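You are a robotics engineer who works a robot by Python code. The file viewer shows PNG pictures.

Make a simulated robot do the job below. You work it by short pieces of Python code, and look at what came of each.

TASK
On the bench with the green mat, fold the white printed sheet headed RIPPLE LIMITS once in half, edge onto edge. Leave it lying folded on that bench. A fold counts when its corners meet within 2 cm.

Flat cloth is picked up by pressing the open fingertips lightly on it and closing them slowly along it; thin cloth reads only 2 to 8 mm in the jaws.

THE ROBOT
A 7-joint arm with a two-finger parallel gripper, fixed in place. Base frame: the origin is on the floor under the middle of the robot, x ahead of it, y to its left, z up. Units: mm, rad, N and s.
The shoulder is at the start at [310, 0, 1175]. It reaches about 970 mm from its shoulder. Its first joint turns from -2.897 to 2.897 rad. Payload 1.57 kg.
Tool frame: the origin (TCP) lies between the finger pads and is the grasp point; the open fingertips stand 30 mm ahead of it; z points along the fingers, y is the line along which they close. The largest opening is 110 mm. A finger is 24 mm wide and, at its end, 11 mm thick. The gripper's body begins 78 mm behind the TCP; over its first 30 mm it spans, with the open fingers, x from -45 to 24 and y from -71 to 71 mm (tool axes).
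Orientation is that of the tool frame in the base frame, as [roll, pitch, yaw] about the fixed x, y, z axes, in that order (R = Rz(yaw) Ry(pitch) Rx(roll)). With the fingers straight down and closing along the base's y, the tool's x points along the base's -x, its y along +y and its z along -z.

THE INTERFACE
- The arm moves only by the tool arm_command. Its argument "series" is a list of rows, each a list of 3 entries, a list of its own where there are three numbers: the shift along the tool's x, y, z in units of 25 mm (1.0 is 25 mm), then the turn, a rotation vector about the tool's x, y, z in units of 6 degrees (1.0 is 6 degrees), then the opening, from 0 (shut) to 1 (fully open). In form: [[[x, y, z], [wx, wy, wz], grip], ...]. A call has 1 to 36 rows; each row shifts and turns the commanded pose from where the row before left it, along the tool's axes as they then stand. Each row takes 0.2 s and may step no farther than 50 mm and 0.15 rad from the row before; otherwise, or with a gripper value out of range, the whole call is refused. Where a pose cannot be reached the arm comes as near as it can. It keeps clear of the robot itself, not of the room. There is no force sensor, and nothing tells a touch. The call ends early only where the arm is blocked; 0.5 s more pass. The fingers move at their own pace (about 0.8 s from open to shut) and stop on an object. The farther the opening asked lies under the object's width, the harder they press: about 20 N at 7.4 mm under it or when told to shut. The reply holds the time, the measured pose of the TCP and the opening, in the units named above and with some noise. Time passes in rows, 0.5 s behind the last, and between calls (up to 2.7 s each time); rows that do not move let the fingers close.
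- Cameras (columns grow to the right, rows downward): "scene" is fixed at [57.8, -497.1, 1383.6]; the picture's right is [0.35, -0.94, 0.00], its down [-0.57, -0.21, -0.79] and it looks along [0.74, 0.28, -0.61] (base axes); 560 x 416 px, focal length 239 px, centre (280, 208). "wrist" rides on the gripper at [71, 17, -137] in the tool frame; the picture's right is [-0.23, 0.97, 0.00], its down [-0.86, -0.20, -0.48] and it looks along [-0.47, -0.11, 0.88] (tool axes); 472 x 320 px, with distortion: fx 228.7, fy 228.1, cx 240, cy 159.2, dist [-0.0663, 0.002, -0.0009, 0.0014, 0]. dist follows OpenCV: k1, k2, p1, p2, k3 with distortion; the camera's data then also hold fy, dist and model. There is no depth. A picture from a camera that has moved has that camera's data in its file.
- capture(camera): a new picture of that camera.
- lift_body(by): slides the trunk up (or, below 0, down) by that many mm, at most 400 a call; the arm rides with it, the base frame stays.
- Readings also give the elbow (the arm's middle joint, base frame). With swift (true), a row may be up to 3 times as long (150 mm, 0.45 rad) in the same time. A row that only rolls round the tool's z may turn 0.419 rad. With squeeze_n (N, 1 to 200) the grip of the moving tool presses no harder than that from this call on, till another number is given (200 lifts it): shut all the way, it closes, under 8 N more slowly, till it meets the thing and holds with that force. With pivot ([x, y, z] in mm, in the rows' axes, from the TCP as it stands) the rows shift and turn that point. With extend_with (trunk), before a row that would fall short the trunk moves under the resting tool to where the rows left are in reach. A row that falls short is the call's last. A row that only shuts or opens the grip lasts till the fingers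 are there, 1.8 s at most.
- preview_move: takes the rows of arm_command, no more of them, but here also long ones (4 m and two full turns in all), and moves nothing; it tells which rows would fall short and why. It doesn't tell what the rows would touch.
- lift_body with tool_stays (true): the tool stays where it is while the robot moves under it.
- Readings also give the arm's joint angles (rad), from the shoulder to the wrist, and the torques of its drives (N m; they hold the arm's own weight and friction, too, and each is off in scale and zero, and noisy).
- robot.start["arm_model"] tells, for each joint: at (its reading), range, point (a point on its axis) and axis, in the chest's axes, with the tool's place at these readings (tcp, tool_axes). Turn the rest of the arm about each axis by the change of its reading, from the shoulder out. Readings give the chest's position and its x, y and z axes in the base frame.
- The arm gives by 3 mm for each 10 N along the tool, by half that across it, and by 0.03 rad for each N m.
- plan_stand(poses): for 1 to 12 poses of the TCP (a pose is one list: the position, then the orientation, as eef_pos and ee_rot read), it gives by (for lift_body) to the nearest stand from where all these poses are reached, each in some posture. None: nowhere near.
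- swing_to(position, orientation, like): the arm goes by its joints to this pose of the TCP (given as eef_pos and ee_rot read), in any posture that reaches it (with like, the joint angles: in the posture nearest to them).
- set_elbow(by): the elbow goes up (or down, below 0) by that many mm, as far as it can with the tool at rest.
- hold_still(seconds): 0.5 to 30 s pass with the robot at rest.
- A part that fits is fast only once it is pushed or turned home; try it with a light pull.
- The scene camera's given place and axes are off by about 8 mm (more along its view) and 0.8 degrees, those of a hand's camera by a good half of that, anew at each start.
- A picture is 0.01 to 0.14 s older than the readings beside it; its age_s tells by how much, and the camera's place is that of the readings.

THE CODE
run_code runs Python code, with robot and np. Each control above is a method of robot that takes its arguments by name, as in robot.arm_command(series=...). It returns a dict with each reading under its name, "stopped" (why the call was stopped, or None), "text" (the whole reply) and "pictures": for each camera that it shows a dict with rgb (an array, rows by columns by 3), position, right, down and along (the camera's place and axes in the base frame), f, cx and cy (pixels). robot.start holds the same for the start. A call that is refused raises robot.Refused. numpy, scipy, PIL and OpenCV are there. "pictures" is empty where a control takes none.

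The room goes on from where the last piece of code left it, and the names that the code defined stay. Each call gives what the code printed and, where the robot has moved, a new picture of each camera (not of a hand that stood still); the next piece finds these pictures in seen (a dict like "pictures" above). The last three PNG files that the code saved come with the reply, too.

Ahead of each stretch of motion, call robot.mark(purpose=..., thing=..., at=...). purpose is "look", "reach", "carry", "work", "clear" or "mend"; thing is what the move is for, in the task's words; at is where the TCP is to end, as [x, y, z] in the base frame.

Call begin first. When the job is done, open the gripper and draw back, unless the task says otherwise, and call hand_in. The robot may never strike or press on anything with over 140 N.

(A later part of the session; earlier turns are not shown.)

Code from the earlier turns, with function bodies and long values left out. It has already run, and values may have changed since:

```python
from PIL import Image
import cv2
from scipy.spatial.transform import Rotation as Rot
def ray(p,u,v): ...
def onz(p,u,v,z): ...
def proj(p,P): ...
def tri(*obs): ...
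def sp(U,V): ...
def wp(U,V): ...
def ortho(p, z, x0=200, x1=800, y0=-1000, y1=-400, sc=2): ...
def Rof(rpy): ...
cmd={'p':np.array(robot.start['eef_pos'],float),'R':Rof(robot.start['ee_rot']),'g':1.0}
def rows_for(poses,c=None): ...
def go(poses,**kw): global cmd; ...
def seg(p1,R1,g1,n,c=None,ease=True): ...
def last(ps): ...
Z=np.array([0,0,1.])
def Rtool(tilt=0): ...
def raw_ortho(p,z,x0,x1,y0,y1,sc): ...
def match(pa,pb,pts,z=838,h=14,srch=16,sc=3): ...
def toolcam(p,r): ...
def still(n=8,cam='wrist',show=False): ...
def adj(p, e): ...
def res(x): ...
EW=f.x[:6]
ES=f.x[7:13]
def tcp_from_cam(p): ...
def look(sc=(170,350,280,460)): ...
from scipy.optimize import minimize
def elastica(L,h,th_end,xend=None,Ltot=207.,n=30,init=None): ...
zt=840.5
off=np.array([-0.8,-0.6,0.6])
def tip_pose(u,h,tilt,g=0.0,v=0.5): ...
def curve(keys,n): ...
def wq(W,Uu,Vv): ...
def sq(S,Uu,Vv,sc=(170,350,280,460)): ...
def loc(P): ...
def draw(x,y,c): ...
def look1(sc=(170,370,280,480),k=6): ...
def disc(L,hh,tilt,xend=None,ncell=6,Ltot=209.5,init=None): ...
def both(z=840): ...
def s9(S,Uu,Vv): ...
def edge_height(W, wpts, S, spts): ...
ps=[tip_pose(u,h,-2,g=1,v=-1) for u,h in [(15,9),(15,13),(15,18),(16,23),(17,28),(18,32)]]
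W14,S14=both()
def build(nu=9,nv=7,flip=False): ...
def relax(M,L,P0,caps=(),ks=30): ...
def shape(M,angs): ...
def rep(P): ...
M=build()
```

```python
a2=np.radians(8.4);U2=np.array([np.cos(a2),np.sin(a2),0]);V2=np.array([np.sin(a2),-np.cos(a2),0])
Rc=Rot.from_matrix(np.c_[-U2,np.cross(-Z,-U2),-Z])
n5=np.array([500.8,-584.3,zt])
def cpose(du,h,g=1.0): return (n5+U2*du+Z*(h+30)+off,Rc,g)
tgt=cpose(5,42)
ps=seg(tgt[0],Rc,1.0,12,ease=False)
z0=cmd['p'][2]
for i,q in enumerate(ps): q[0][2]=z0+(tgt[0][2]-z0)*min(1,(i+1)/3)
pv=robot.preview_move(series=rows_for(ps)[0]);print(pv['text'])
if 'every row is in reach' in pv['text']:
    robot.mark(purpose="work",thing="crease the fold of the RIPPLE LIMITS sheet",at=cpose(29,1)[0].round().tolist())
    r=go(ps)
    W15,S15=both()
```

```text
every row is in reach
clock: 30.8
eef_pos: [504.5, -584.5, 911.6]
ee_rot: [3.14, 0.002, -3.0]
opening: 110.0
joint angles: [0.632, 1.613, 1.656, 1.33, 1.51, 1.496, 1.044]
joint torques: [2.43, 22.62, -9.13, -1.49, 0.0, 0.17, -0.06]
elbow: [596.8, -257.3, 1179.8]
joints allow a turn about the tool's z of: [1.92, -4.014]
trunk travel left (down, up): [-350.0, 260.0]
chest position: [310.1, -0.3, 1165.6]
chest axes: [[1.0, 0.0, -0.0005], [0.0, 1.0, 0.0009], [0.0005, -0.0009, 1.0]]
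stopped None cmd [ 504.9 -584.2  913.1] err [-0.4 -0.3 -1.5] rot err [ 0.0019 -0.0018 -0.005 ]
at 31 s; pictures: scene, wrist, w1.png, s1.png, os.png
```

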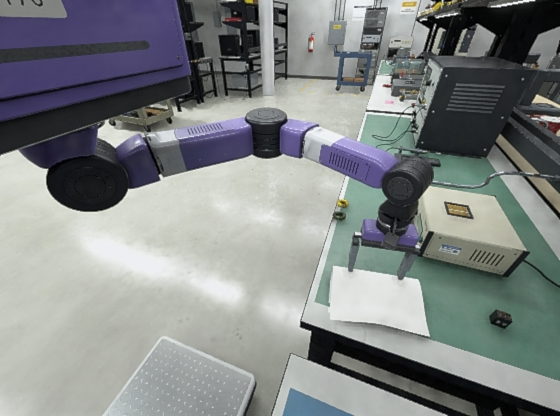

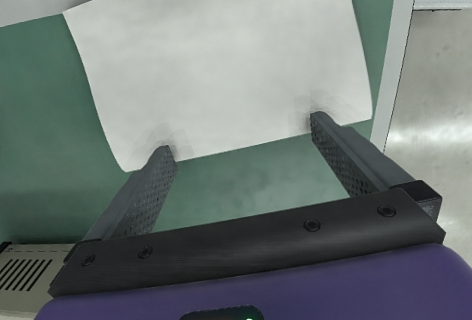

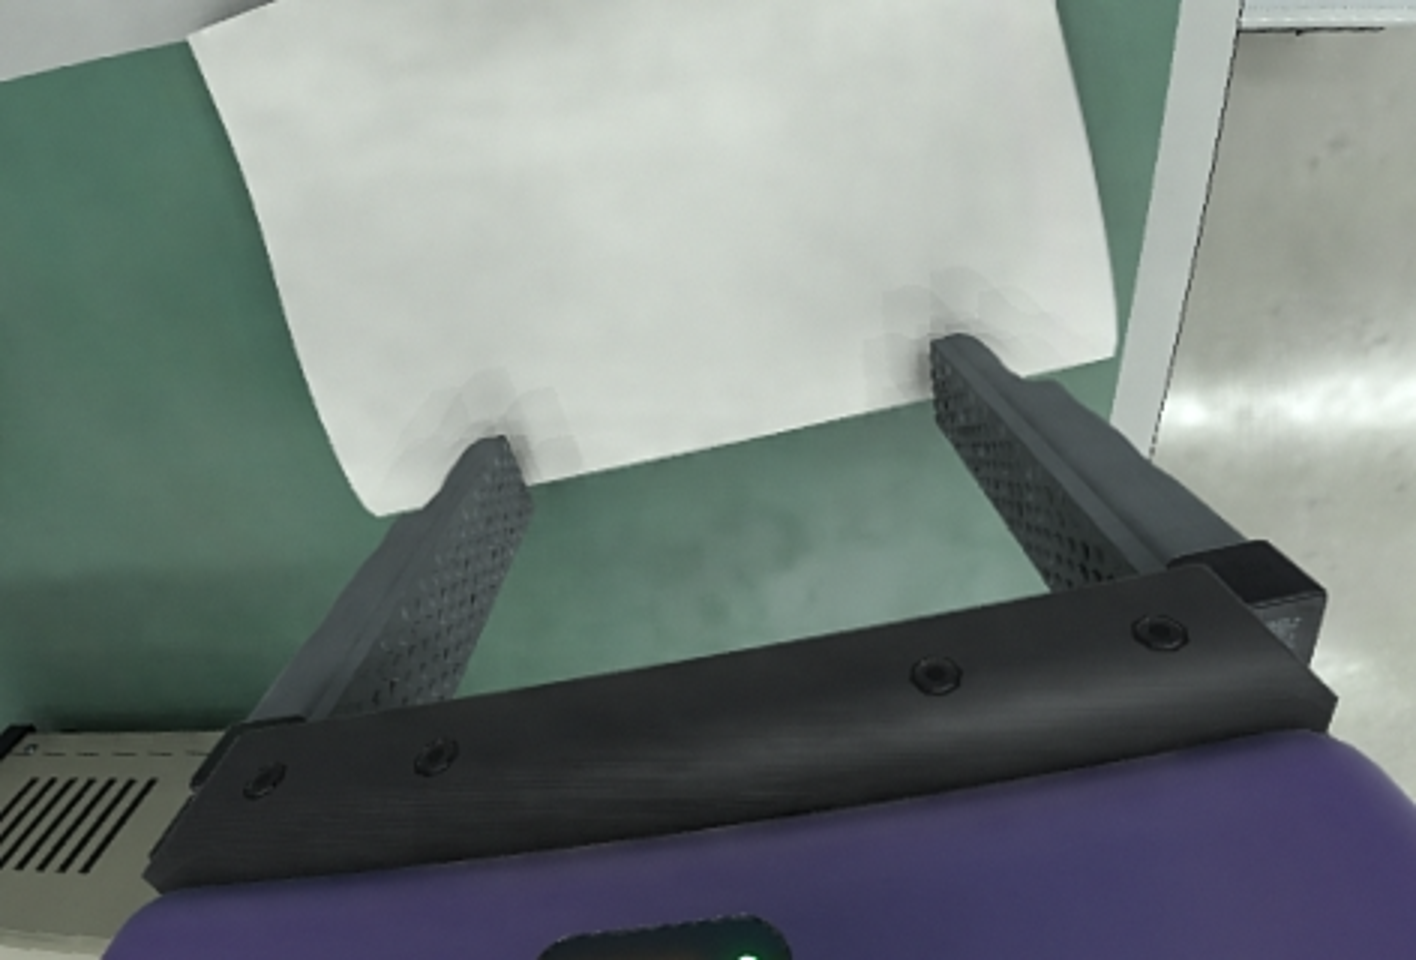

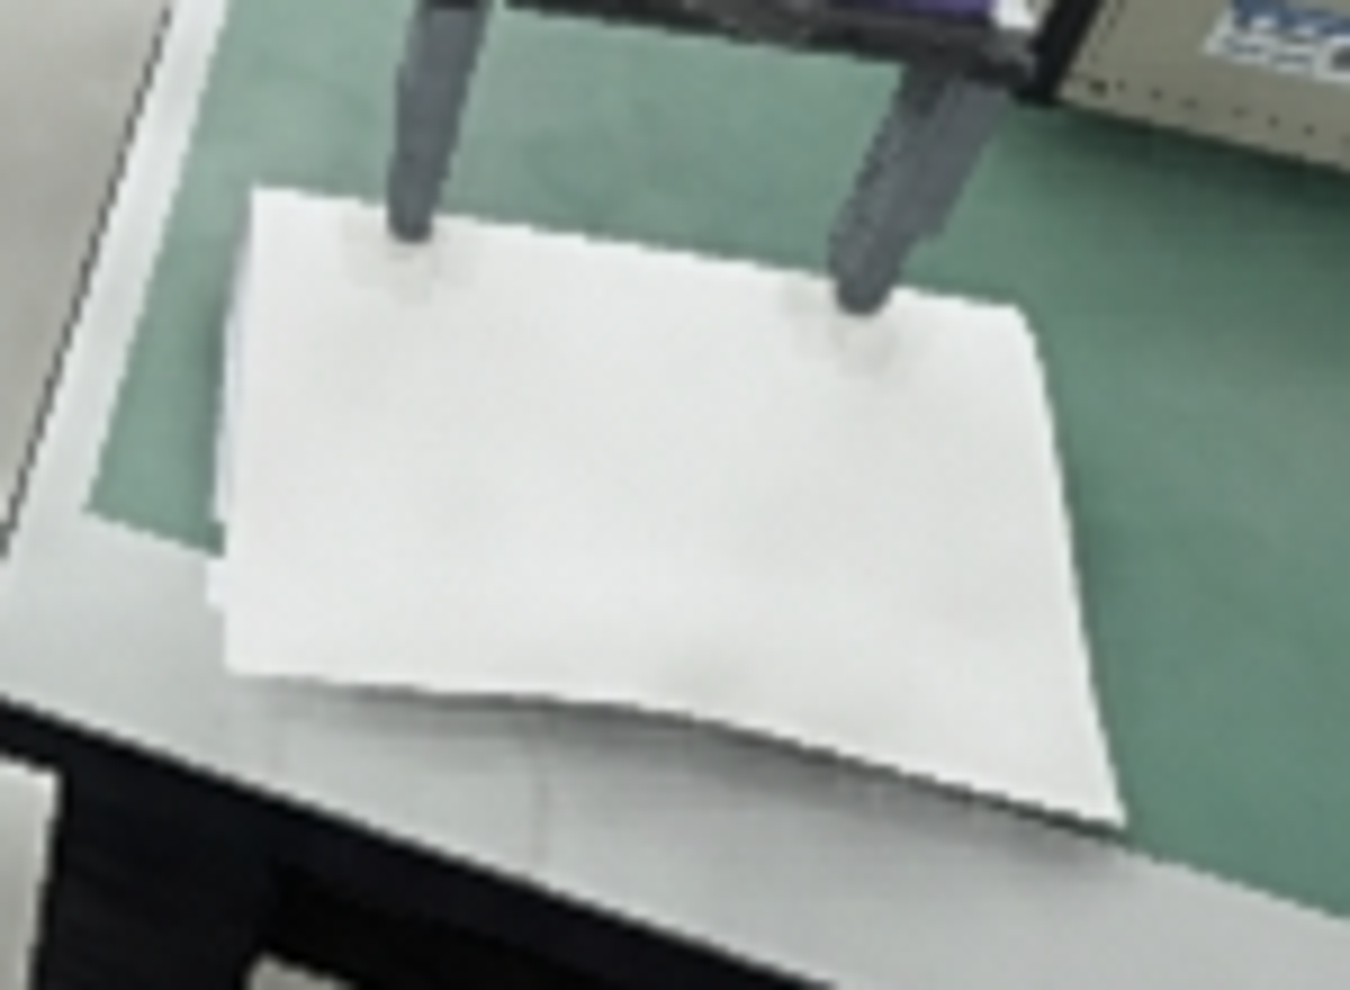

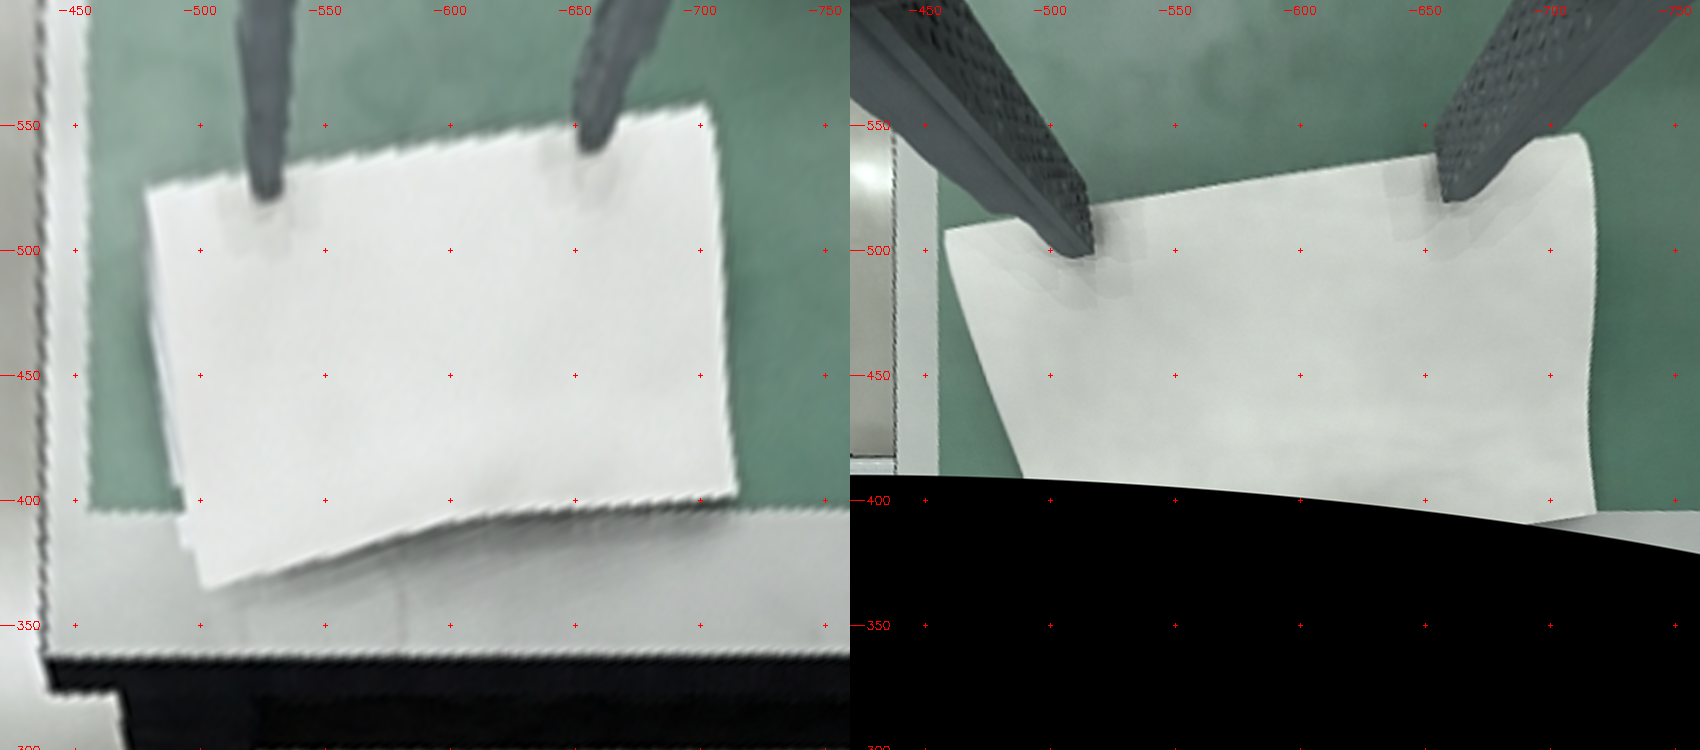

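```python
print('fold right',tri(wq(W15,378,517),s9(S15,1018,307)))
print('fold left',tri(wq(W15,1114,357),s9(S15,252,187)))
print('front right',tri(wq(W15,187,38),s9(S15,1127,827)))
def profile(W,pts,A,B):
    # side edge points, taken to lie in the vertical plane through A and B
    d=np.array(B)-A;d[2]=0;d/=np.linalg.norm(d);n=np.cross(d,Z)
    for q in pts:
        o,r_=ray(*wq(W,*q));P=o+r_*((A-o)@n)/(r_@n);print(q,'from front',round((P-A)@d,1),'z',round(P[2]-840,1))
A=tri(wq(W15,187,38),s9(S15,1127,827))[0];B=tri(wq(W15,378,517),s9(S15,1018,307))[0]
g=W15['rgb'][...,0].astype(float)
pts=[]
for v in range(14,172,10):
    row=g[v,50:150];k=np.argmax(row>(row[:8].mean()+row[-8:].mean())/2);th=(row[:8].mean()+row[-8:].mean())/2
    u=50+k-1+(th-row[k-1])/(row[k]-row[k-1]);pts.append((round((u+.5)*3-.5,1),v*3+1))
profile(W15,pts,A,B)
```

```text
fold right (array([ 528.34013141, -689.7056599 ,  872.92762159]), [0.1, 0.1])
fold left (array([ 494.42148957, -478.62238855,  875.29064881]), [0.6, 0.6])
front right (array([ 396.6546921 , -712.15850996,  848.75098433]), [0.3, 0.3])
(np.float64(189.6), 43) from front 1.4 z 9.1
(np.float64(201.4), 73) from front 8.8 z 10.1
(np.float64(214.4), 103) from front 16.4 z 10.6
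(np.float64(227.1), 133) from front 24.0 z 11.3
(np.float64(239.3), 163) from front 31.8 z 12.4
(np.float64(249.1), 193) from front 39.6 z 14.5
(np.float64(259.4), 223) from front 47.5 z 16.4
(np.float64(267.4), 253) from front 55.3 z 19.4
(np.float64(275.6), 283) from front 63.0 z 22.4
(np.float64(284.1), 313) from front 70.9 z 25.4
(np.float64(293.6), 343) from front 78.8 z 28.0
(np.float64(303.2), 373) from front 86.9 z 30.6
(np.float64(313.9), 403) from front 95.1 z 32.9
(np.float64(326.2), 433) from front 103.8 z 34.6
(np.float64(338.9), 463) from front 112.8 z 36.3
(np.float64(353.8), 493) from front 122.4 z 37.2
at 31 s; pictures: none, as the robot has not moved
```

```python
ps=[cpose(*q) for q in [(7,38),(10,33),(14,28),(18,22),(22,16),(25,10),(27,5),(28,1.5),(28,-1),(28,-2.5)]]
r=go(ps)
W16,S16=both()
```

```text
clock: 33.0
eef_pos: [526.1, -581.3, 871.5]
ee_rot: [-3.14, -0.001, -2.997]
opening: 110.0
joint angles: [0.613, 1.557, 1.696, 1.292, 1.55, 1.445, 1.093]
joint torques: [2.76, 19.85, -7.93, -1.84, 0.29, -0.11, 0.0]
elbow: [596.1, -249.6, 1158.5]
joints allow a turn about the tool's z of: [1.92, -4.014]
trunk travel left (down, up): [-342.0, 268.0]
chest position: [309.7, -0.8, 1166.1]
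chest axes: [[1.0, 0.0, -0.0004], [0.0, 1.0, 0.0006], [0.0004, -0.0006, 1.0]]
stopped None cmd [ 527.7 -580.8  868.6] err [-1.6 -0.5  2.9] rot err [-0.0017  0.0008 -0.002 ]
at 33 s; pictures: scene, wrist, w1.png, s1.png, os.png
```

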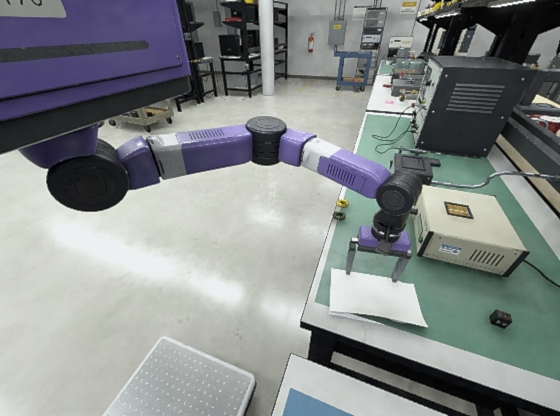

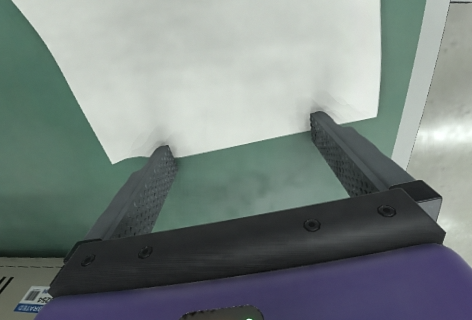

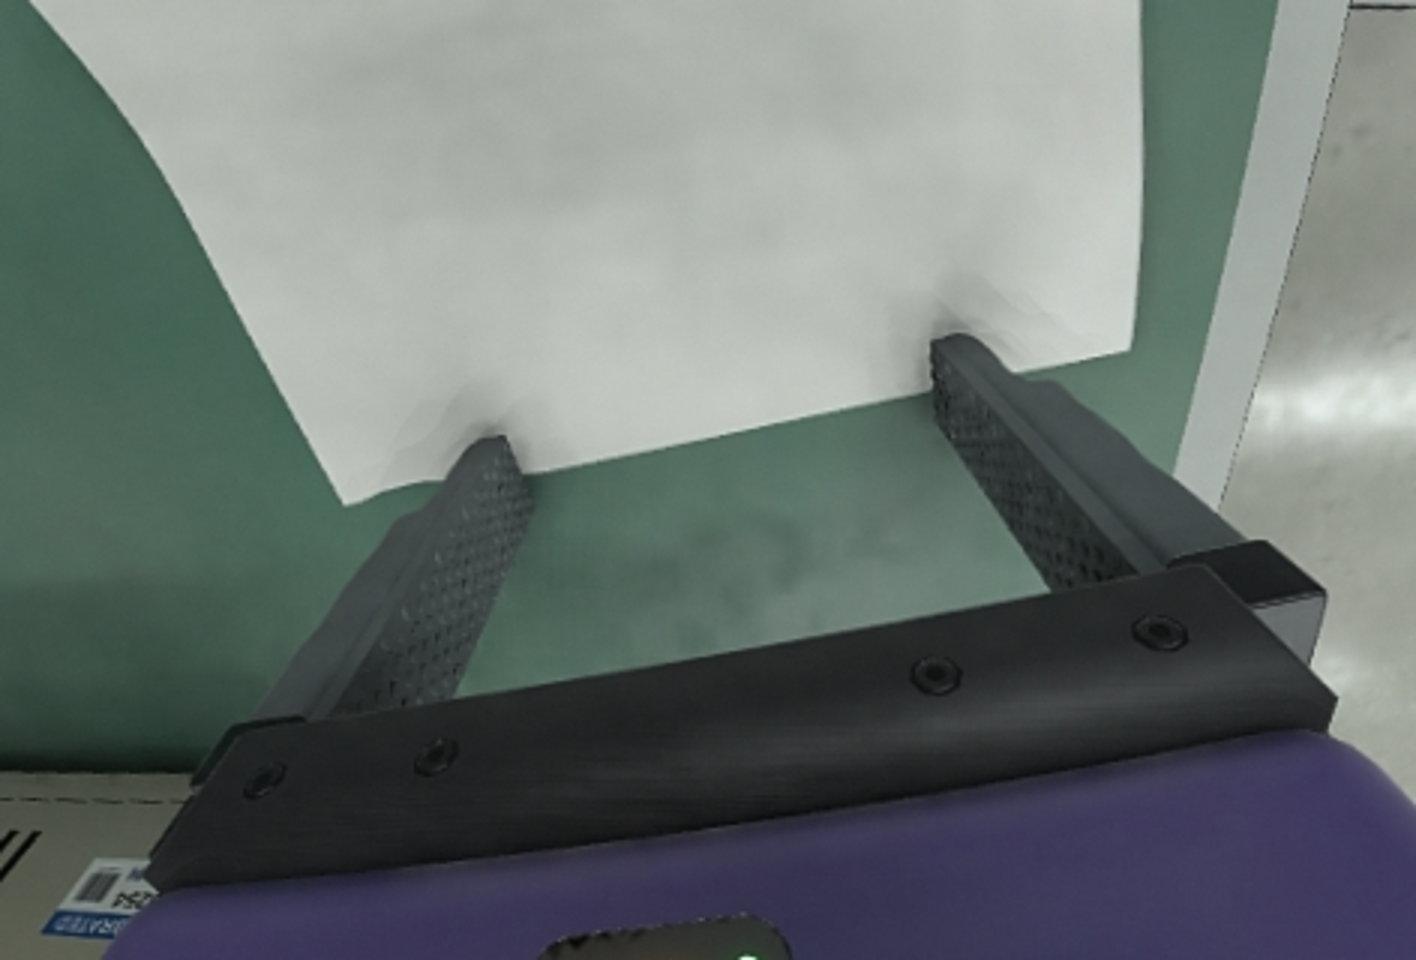

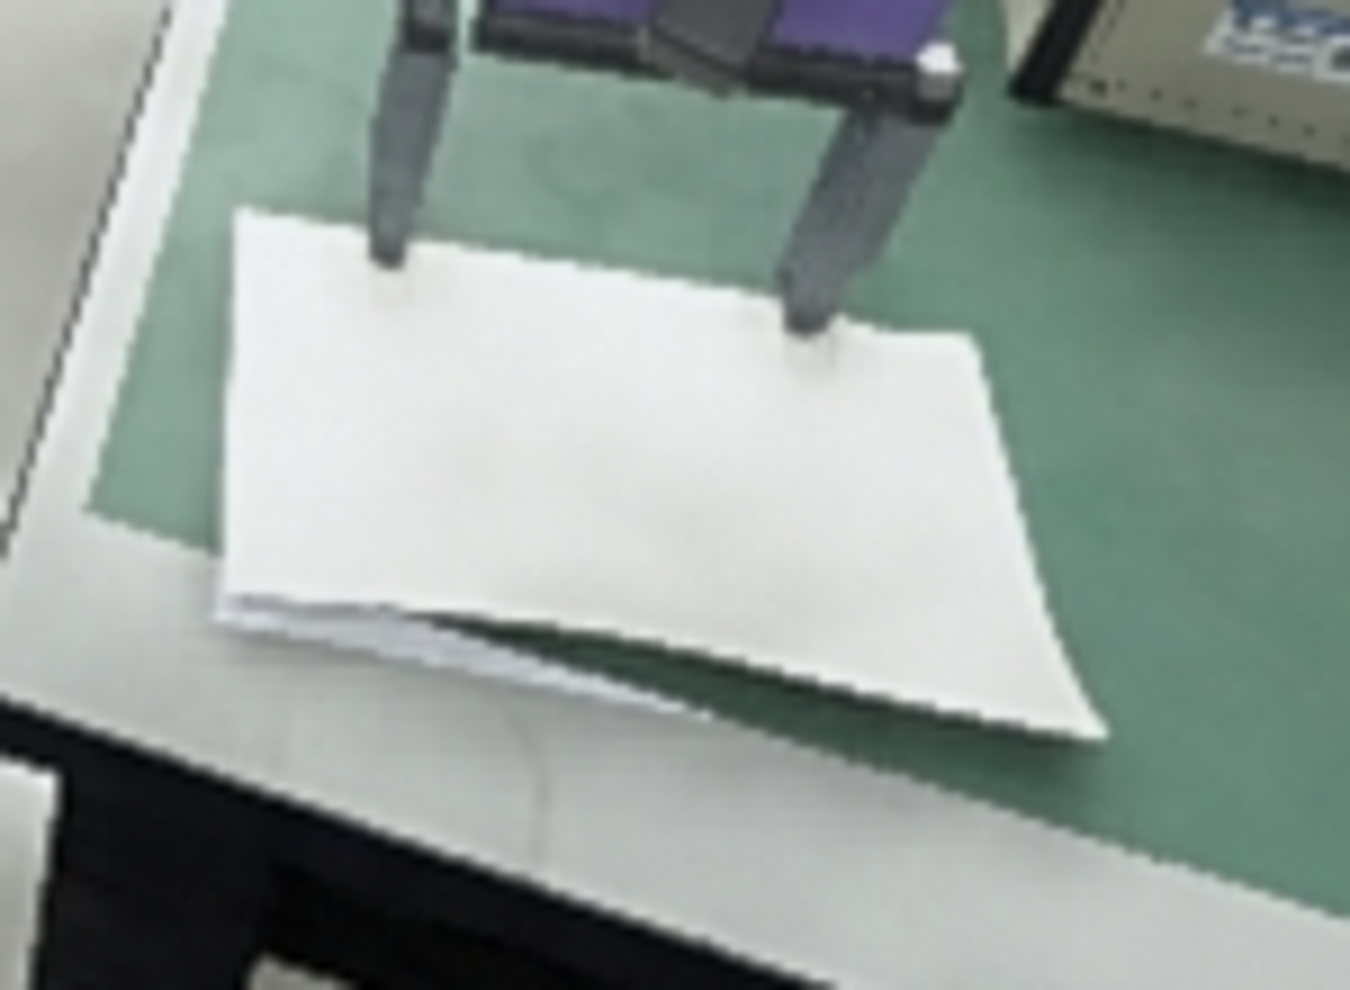

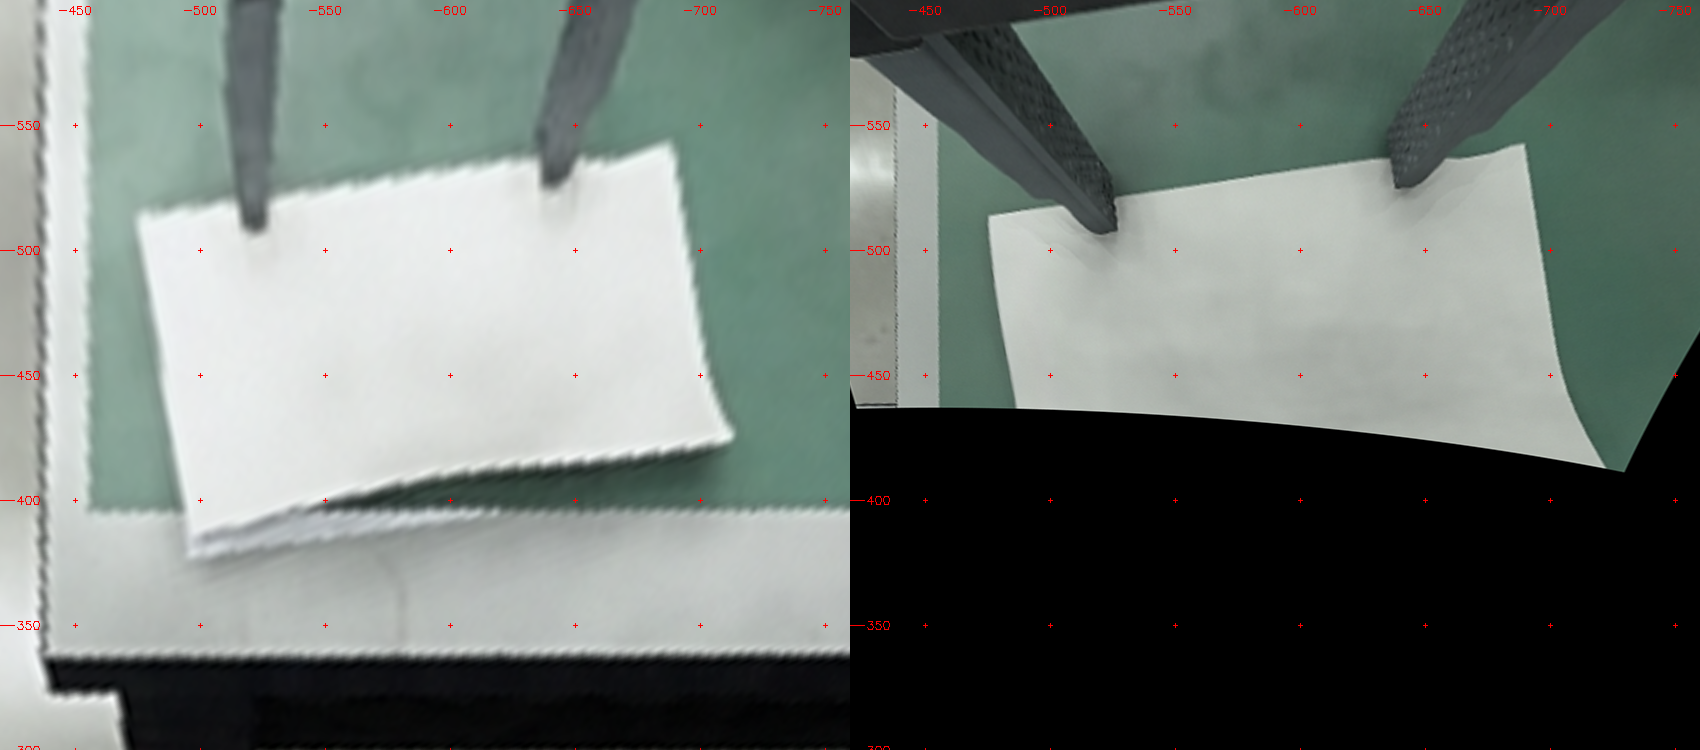

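```python
r=robot.hold_still(seconds=2.0);print(r['text'])
W17=adj(robot.capture(camera='wrist')['pictures']['wrist'],EW);S17=adj(robot.capture(camera='scene')['pictures']['scene'],ES)
Image.fromarray(np.hstack([ortho(S17,840,300,600,-760,-420,2.5),ortho(W17,840,300,600,-760,-420,2.5)])).save('held.png')
ps=[cpose(*q) for q in [(28,0),(28,3),(28,7),(27,11),(26,15)]]
r=go(ps)
W18,S18=both()
import os;os.remove('w1.png')
```

```text
clock: 35.6
eef_pos: [526.2, -581.5, 871.5]
ee_rot: [-3.14, -0.001, -2.997]
opening: 109.9
joint angles: [0.613, 1.557, 1.696, 1.29, 1.55, 1.445, 1.094]
joint torques: [3.02, 19.95, -7.3, -1.45, 0.19, -0.06, -0.04]
elbow: [596.1, -249.6, 1158.5]
trunk travel left (down, up): [-342.0, 268.0]
chest position: [309.7, -0.8, 1166.0]
chest axes: [[1.0, 0.0, -0.0005], [0.0, 1.0, 0.0006], [0.0005, -0.0006, 1.0]]
clock: 37.0
eef_pos: [524.9, -581.4, 885.4]
ee_rot: [-3.139, 0.001, -2.997]
opening: 110.0
joint angles: [0.611, 1.578, 1.684, 1.3, 1.536, 1.463, 1.087]
joint torques: [2.01, 23.18, -9.54, -1.13, -0.15, 0.27, -0.03]
elbow: [601.3, -253.5, 1164.6]
joints allow a turn about the tool's z of: [1.92, -4.014]
trunk travel left (down, up): [-342.0, 268.0]
chest position: [309.8, -1.1, 1165.9]
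chest axes: [[1.0, 0.0, -0.0006], [0.0, 1.0, 0.0008], [0.0006, -0.0008, 1.0]]
stopped None cmd [ 525.7 -581.1  886.1] err [-0.8 -0.3 -0.7] rot err [-0.0024 -0.0014 -0.002 ]
at 37 s; pictures: scene, wrist, held.png, s1.png, os.png
```

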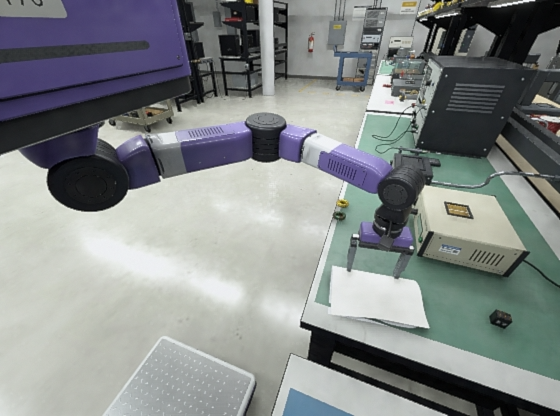

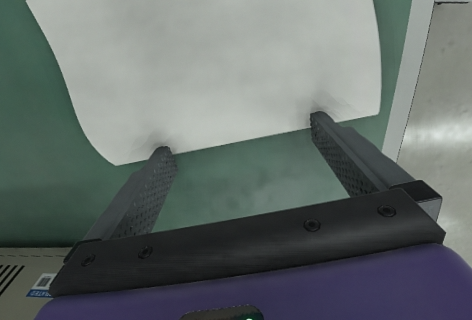

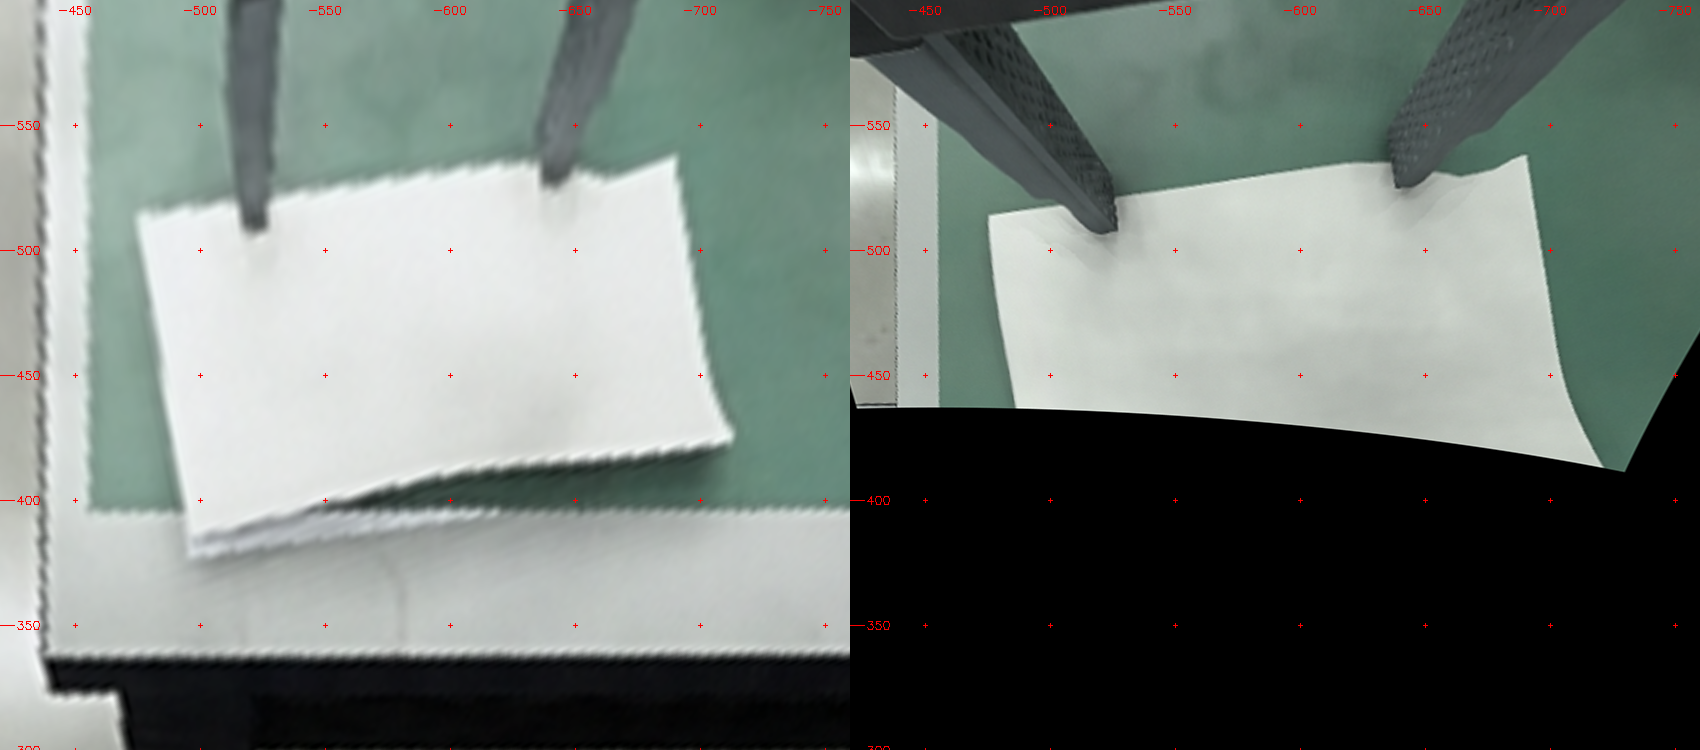

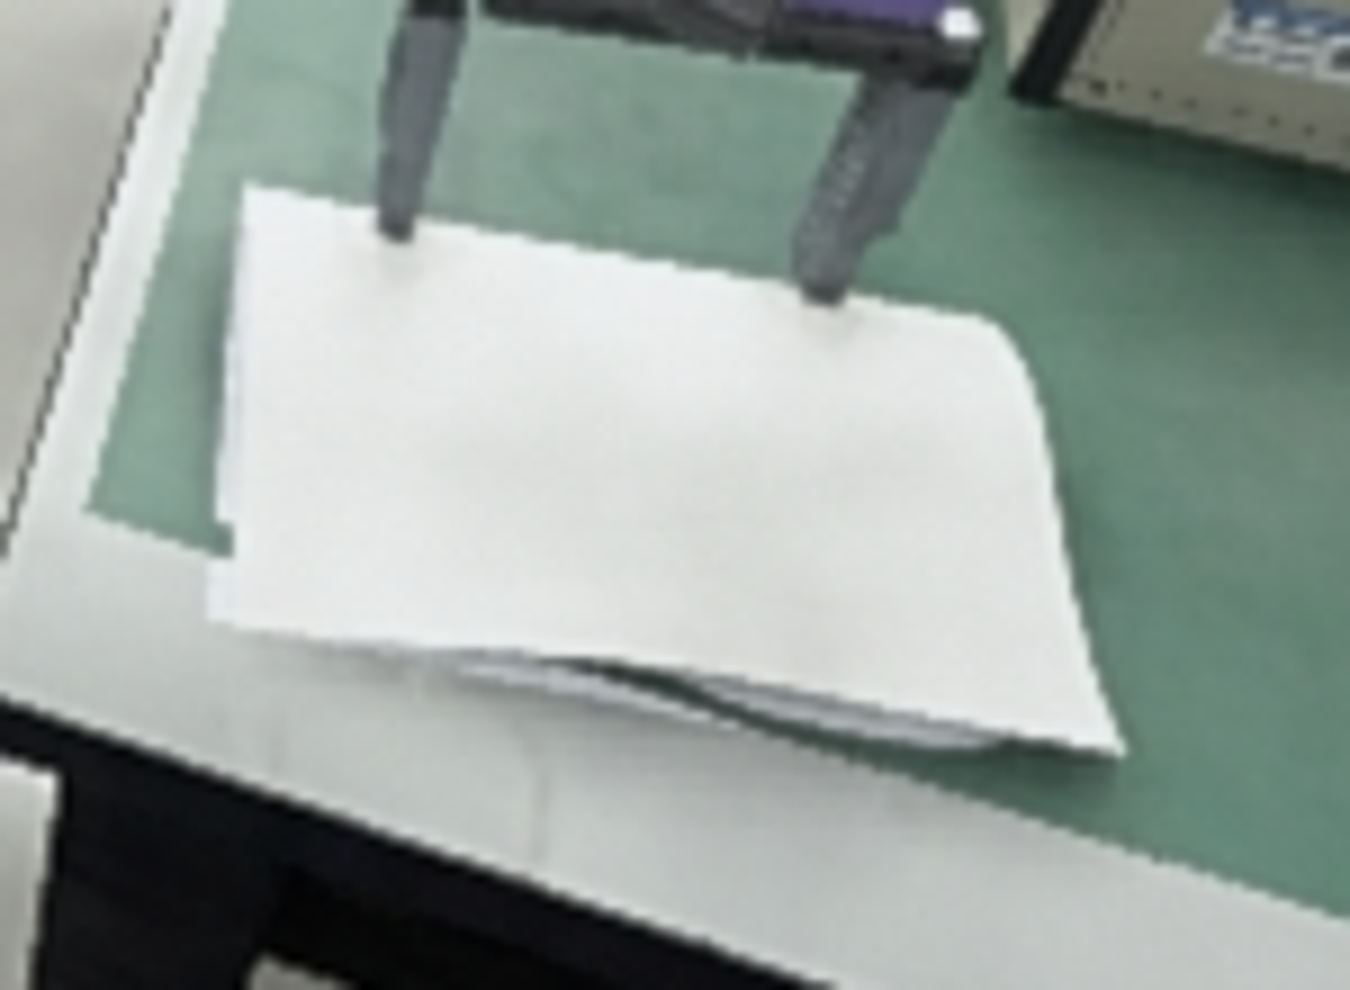

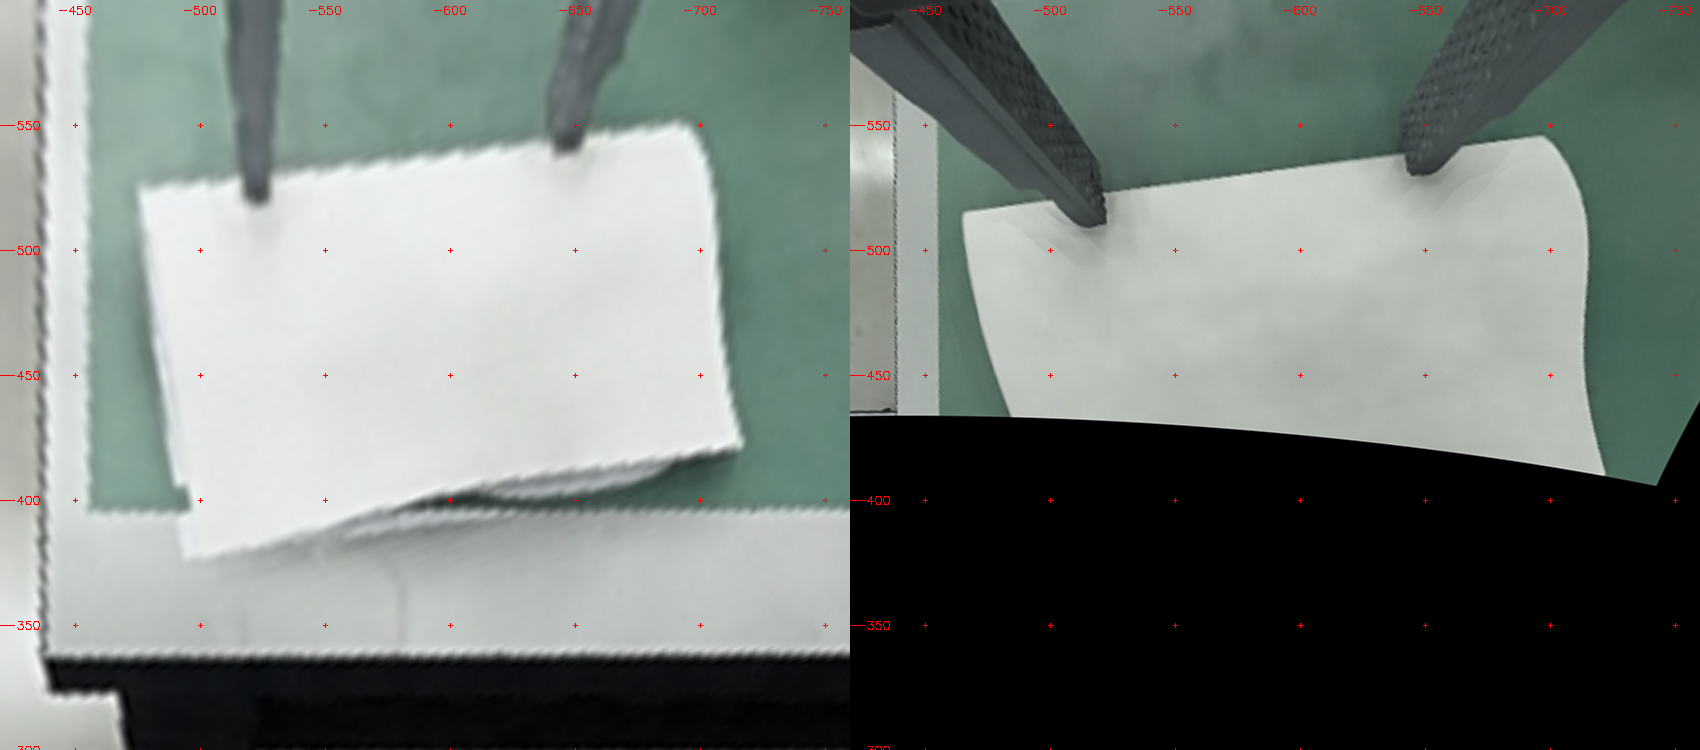

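```python
W19,S19=both()
def side_pts(W,u0,u1,v0,v1,step=10,rising=True):
    g=W['rgb'][...,0].astype(float);pts=[]
    for v in range(v0,v1,step):
        row=g[v,u0:u1];d=np.diff(row);d=d if rising else -d
        k=np.argmax(np.convolve(d,[1,1,1],'same'));w=np.clip(d[max(k-2,0):k+3],0,None);u=u0+(np.arange(max(k-2,0),max(k-2,0)+len(w))@w)/w.sum()+.5
        pts.append((round(float((u+.5)*3-.5),1),v*3+1))
    return pts
FR=tri(wq(W19,350,495),s9(S19,990,318));FL=tri(wq(W19,1137,341),s9(S19,245,185));print(FR,FL)
print('right');profile(W19,side_pts(W19,10,135,4,164,12),np.array([408,-708.5,840.]),FR[0])
print('left');profile(W19,side_pts(W19,355,388,4,112,12,False),np.array([377,-497.,840.]),FL[0])
print('pressed, right');profile(W17,side_pts(W17,4,130,4,160,12),np.array([408,-708.5,840.]),np.array([545,-689,840.]))
print('pressed, left');profile(W17,side_pts(W17,360,392,4,112,12,False),np.array([377,-495.,840.]),np.array([514,-475.5,840.]))
```

```text
(array([ 539.78619669, -688.94931518,  851.71106174]), [0.9, 0.9]) (array([ 508.14106207, -476.21528807,  858.62308775]), [0.1, 0.1])
right
(76.8, 13) from front 8.7 z 18.7
(97.5, 49) from front 15.9 z 17.5
(118.3, 85) from front 23.4 z 16.4
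(137.7, 121) from front 31.1 z 15.8
(156.3, 157) from front 39.0 z 15.6
(172.1, 193) from front 47.1 z 16.3
(186.7, 229) from front 55.3 z 17.5
(199.6, 265) from front 63.6 z 19.3
(211.7, 301) from front 71.8 z 21.5
(223.8, 337) from front 80.2 z 23.9
(238.3, 373) from front 89.0 z 25.5
(257.4, 409) from front 98.6 z 25.9
(284.4, 445) from front 109.9 z 23.8
(322.1, 481) from front 124.2 z 17.9
left
(1118.9, 13) from front 60.6 z 8.5
(1125.6, 49) from front 67.8 z 11.1
(1132.1, 85) from front 75.1 z 13.8
(1136.4, 121) from front 82.4 z 15.7
(1140.1, 157) from front 89.9 z 17.5
(1141.9, 193) from front 97.5 z 18.6
(1143.1, 229) from front 105.4 z 19.5
(1142.7, 265) from front 113.6 z 19.9
(1141.2, 301) from front 122.3 z 19.8
pressed, right
(44.5, 13) from front 11.4 z 14.4
(73.8, 49) from front 18.2 z 11.0
(102.9, 85) from front 25.4 z 7.6
(128.7, 121) from front 33.0 z 5.1
(152.4, 157) from front 40.9 z 3.3
(173.0, 193) from front 49.1 z 2.4
(192.3, 229) from front 57.5 z 2.1
(210.8, 265) from front 66.2 z 2.0
(230.4, 301) from front 75.3 z 1.7
(249.3, 337) from front 84.8 z 1.7
(269.8, 373) from front 94.8 z 1.2
(289.7, 409) from front 105.2 z 1.0
(309.8, 445) from front 116.2 z 0.7
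pressed, left
(1141.3, 13) from front 63.0 z 0.6
(1141.9, 49) from front 69.9 z 1.0
(1142.4, 85) from front 76.9 z 1.5
(1143.2, 121) from front 84.2 z 2.2
(1143.4, 157) from front 91.7 z 2.7
(1142.8, 193) from front 99.4 z 3.0
(1141.5, 229) from front 107.5 z 3.1
(1139.4, 265) from front 115.9 z 2.9
(1136.4, 301) from front 124.8 z 2.4
at 38 s; pictures: w1.png, s1.png, os.png
```

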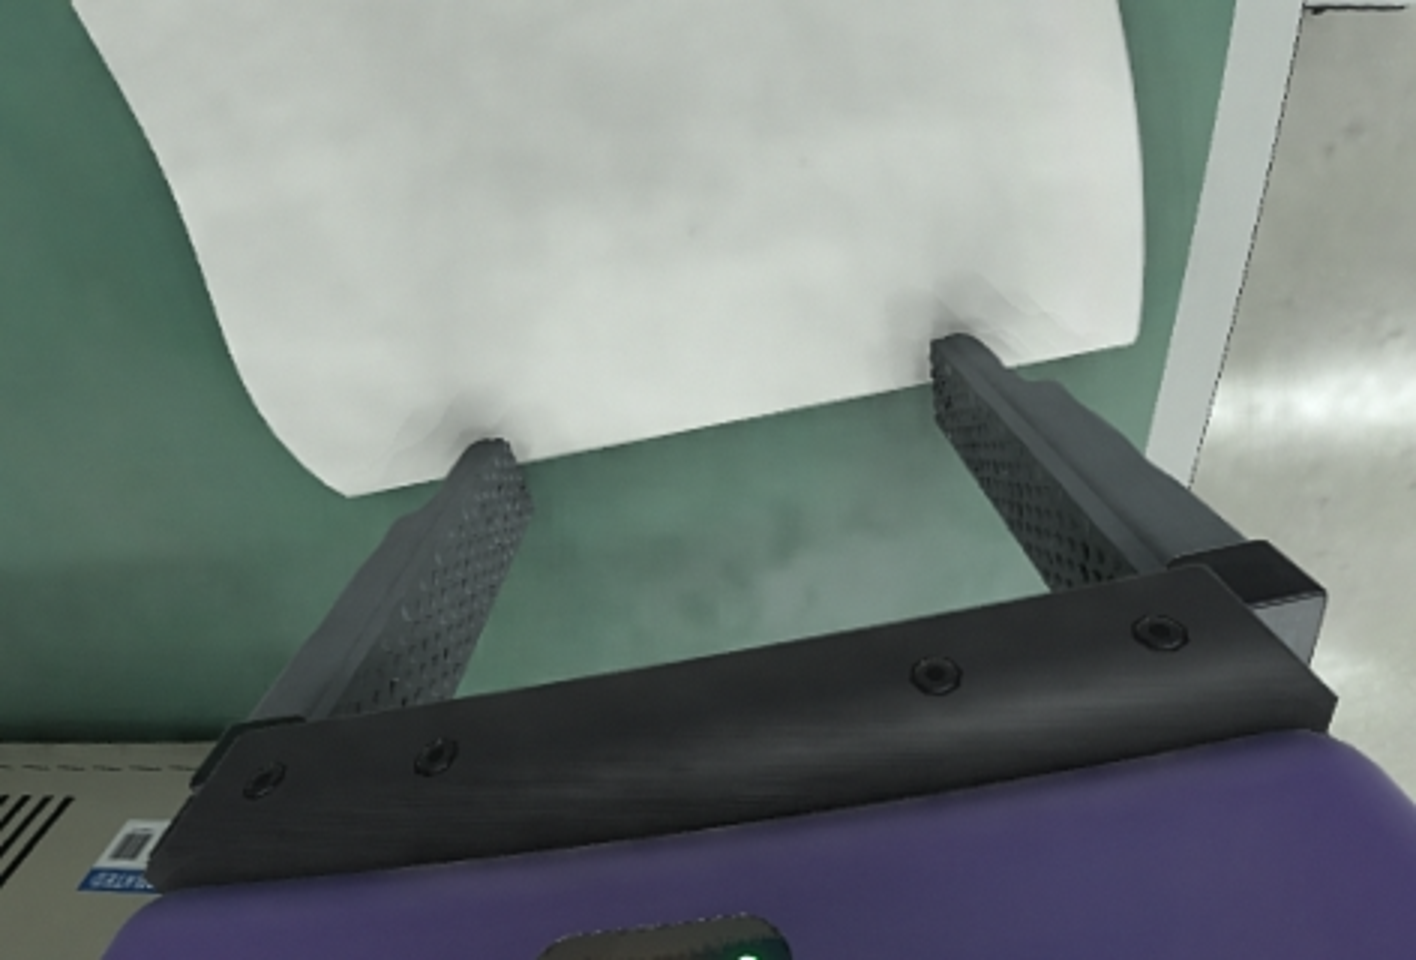

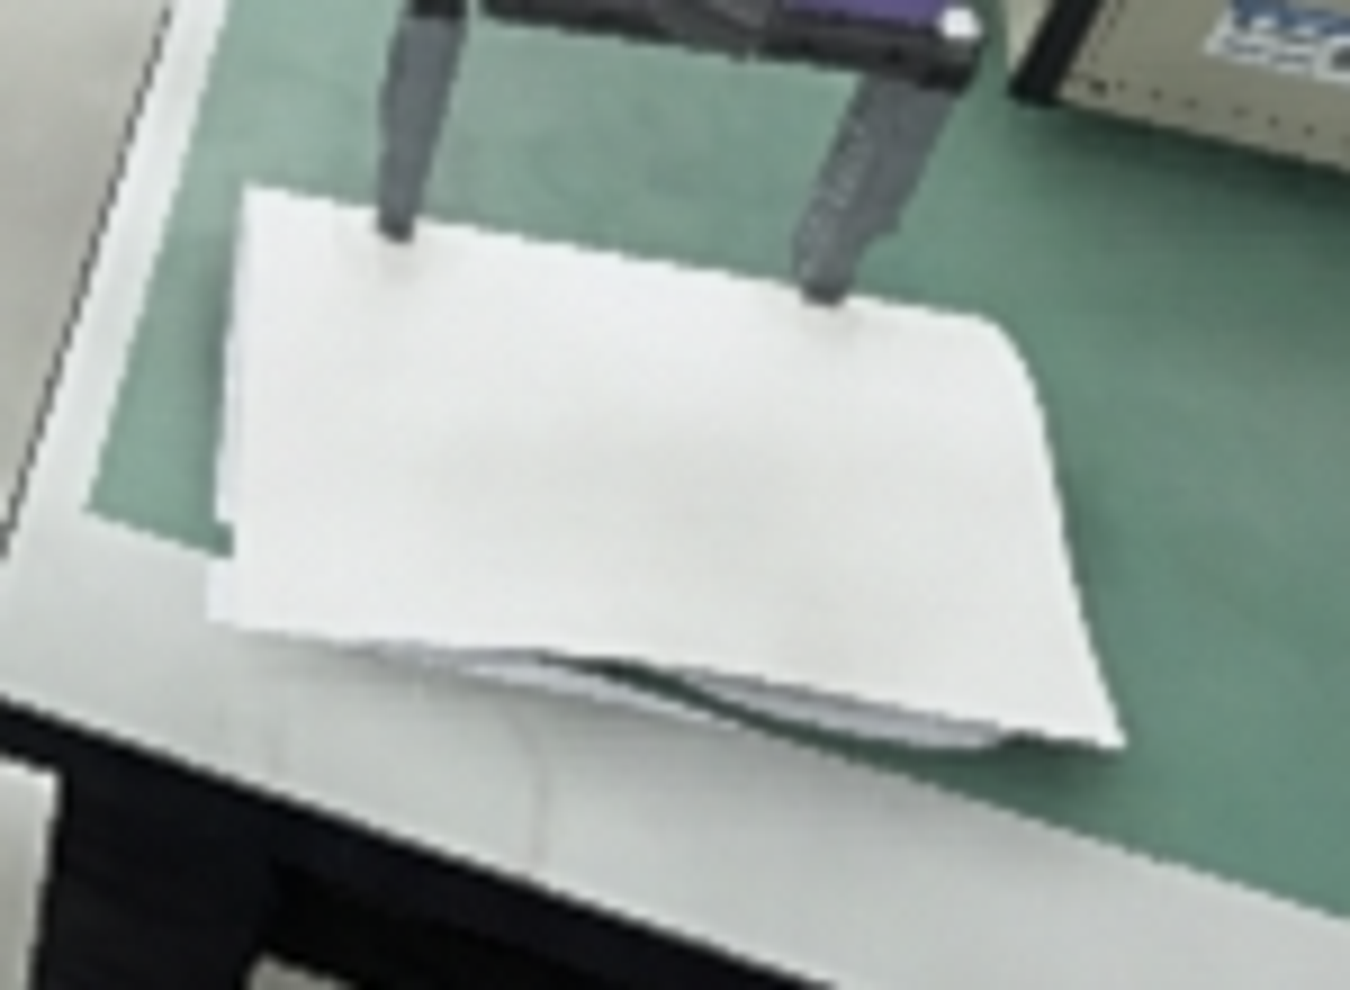

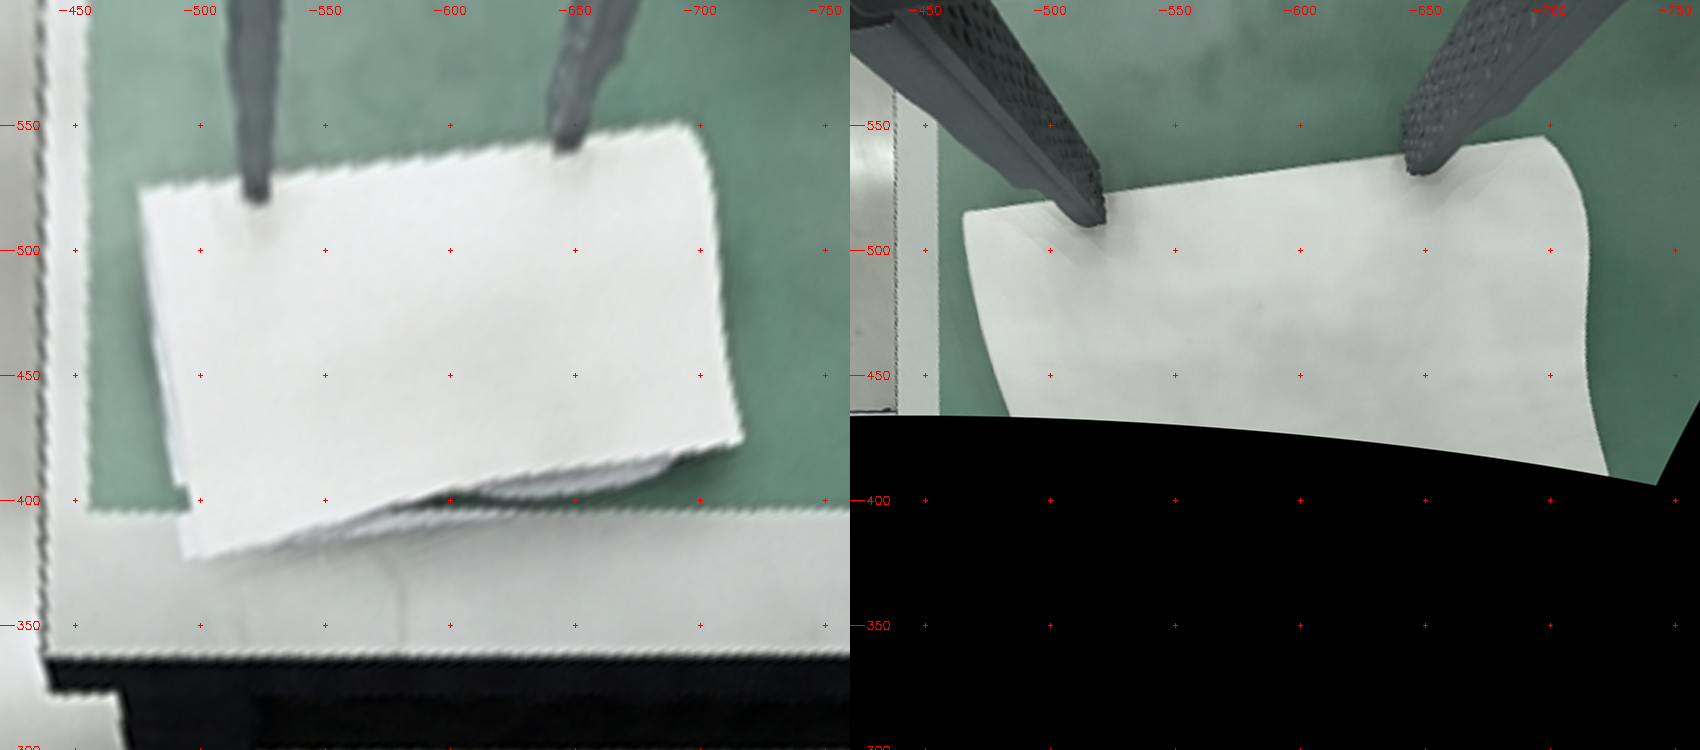

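```python
for W in (W16,W17):
    print('pressed, right');profile(W,side_pts(W,2,130,1,60,10),np.array([408,-708.5,840.]),np.array([545,-689,840.]))
def front_edge(S,ys):
    out=[]
    for y in ys:
        xs=np.arange(445,360,-0.25);uv=proj(S,np.c_[xs,np.full(len(xs),y),np.full(len(xs),840)]).astype(np.float32)
        g=cv2.remap(S['rgb'][...,0].astype(np.float32),uv[None,:,0],uv[None,:,1],cv2.INTER_CUBIC)[0]
        k=np.argmax(g<g[:20].mean()-25);out.append(round(float(xs[k]),1))
    return out
for n,S in (('16',S16),('17',S17),('18',S18),('19',S19)): print(n,front_edge(S,[-560,-580,-600,-630,-660,-690,-705]))
W20,S20=both();print('20',front_edge(S20,[-560,-580,-600,-630,-660,-690,-705]))
```

```text
pressed, right
(31.8, 4) from front 9.7 z 16.5
(57.5, 34) from front 15.3 z 13.3
(83.4, 64) from front 21.1 z 10.1
(107.4, 94) from front 27.1 z 7.4
(129.4, 124) from front 33.5 z 5.2
(150.0, 154) from front 40.1 z 3.4
pressed, right
(36.4, 4) from front 9.7 z 15.4
(62.3, 34) from front 15.3 z 12.2
(86.4, 64) from front 21.1 z 9.5
(109.4, 94) from front 27.2 z 7.0
(131.5, 124) from front 33.6 z 4.7
(150.5, 154) from front 40.2 z 3.4
16 [403.5, 408.2, 411.0, 414.2, 417.5, 421.2, 445.0]
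17 [401.5, 406.5, 410.8, 415.0, 417.5, 421.2, 445.0]
18 [393.0, 398.2, 403.5, 409.0, 413.5, 418.2, 420.0]
19 [392.8, 399.8, 405.2, 411.0, 414.5, 418.8, 422.0]
20 [393.0, 399.8, 405.2, 411.0, 414.5, 418.5, 422.0]
at 38 s; pictures: w1.png, s1.png, os.png
```

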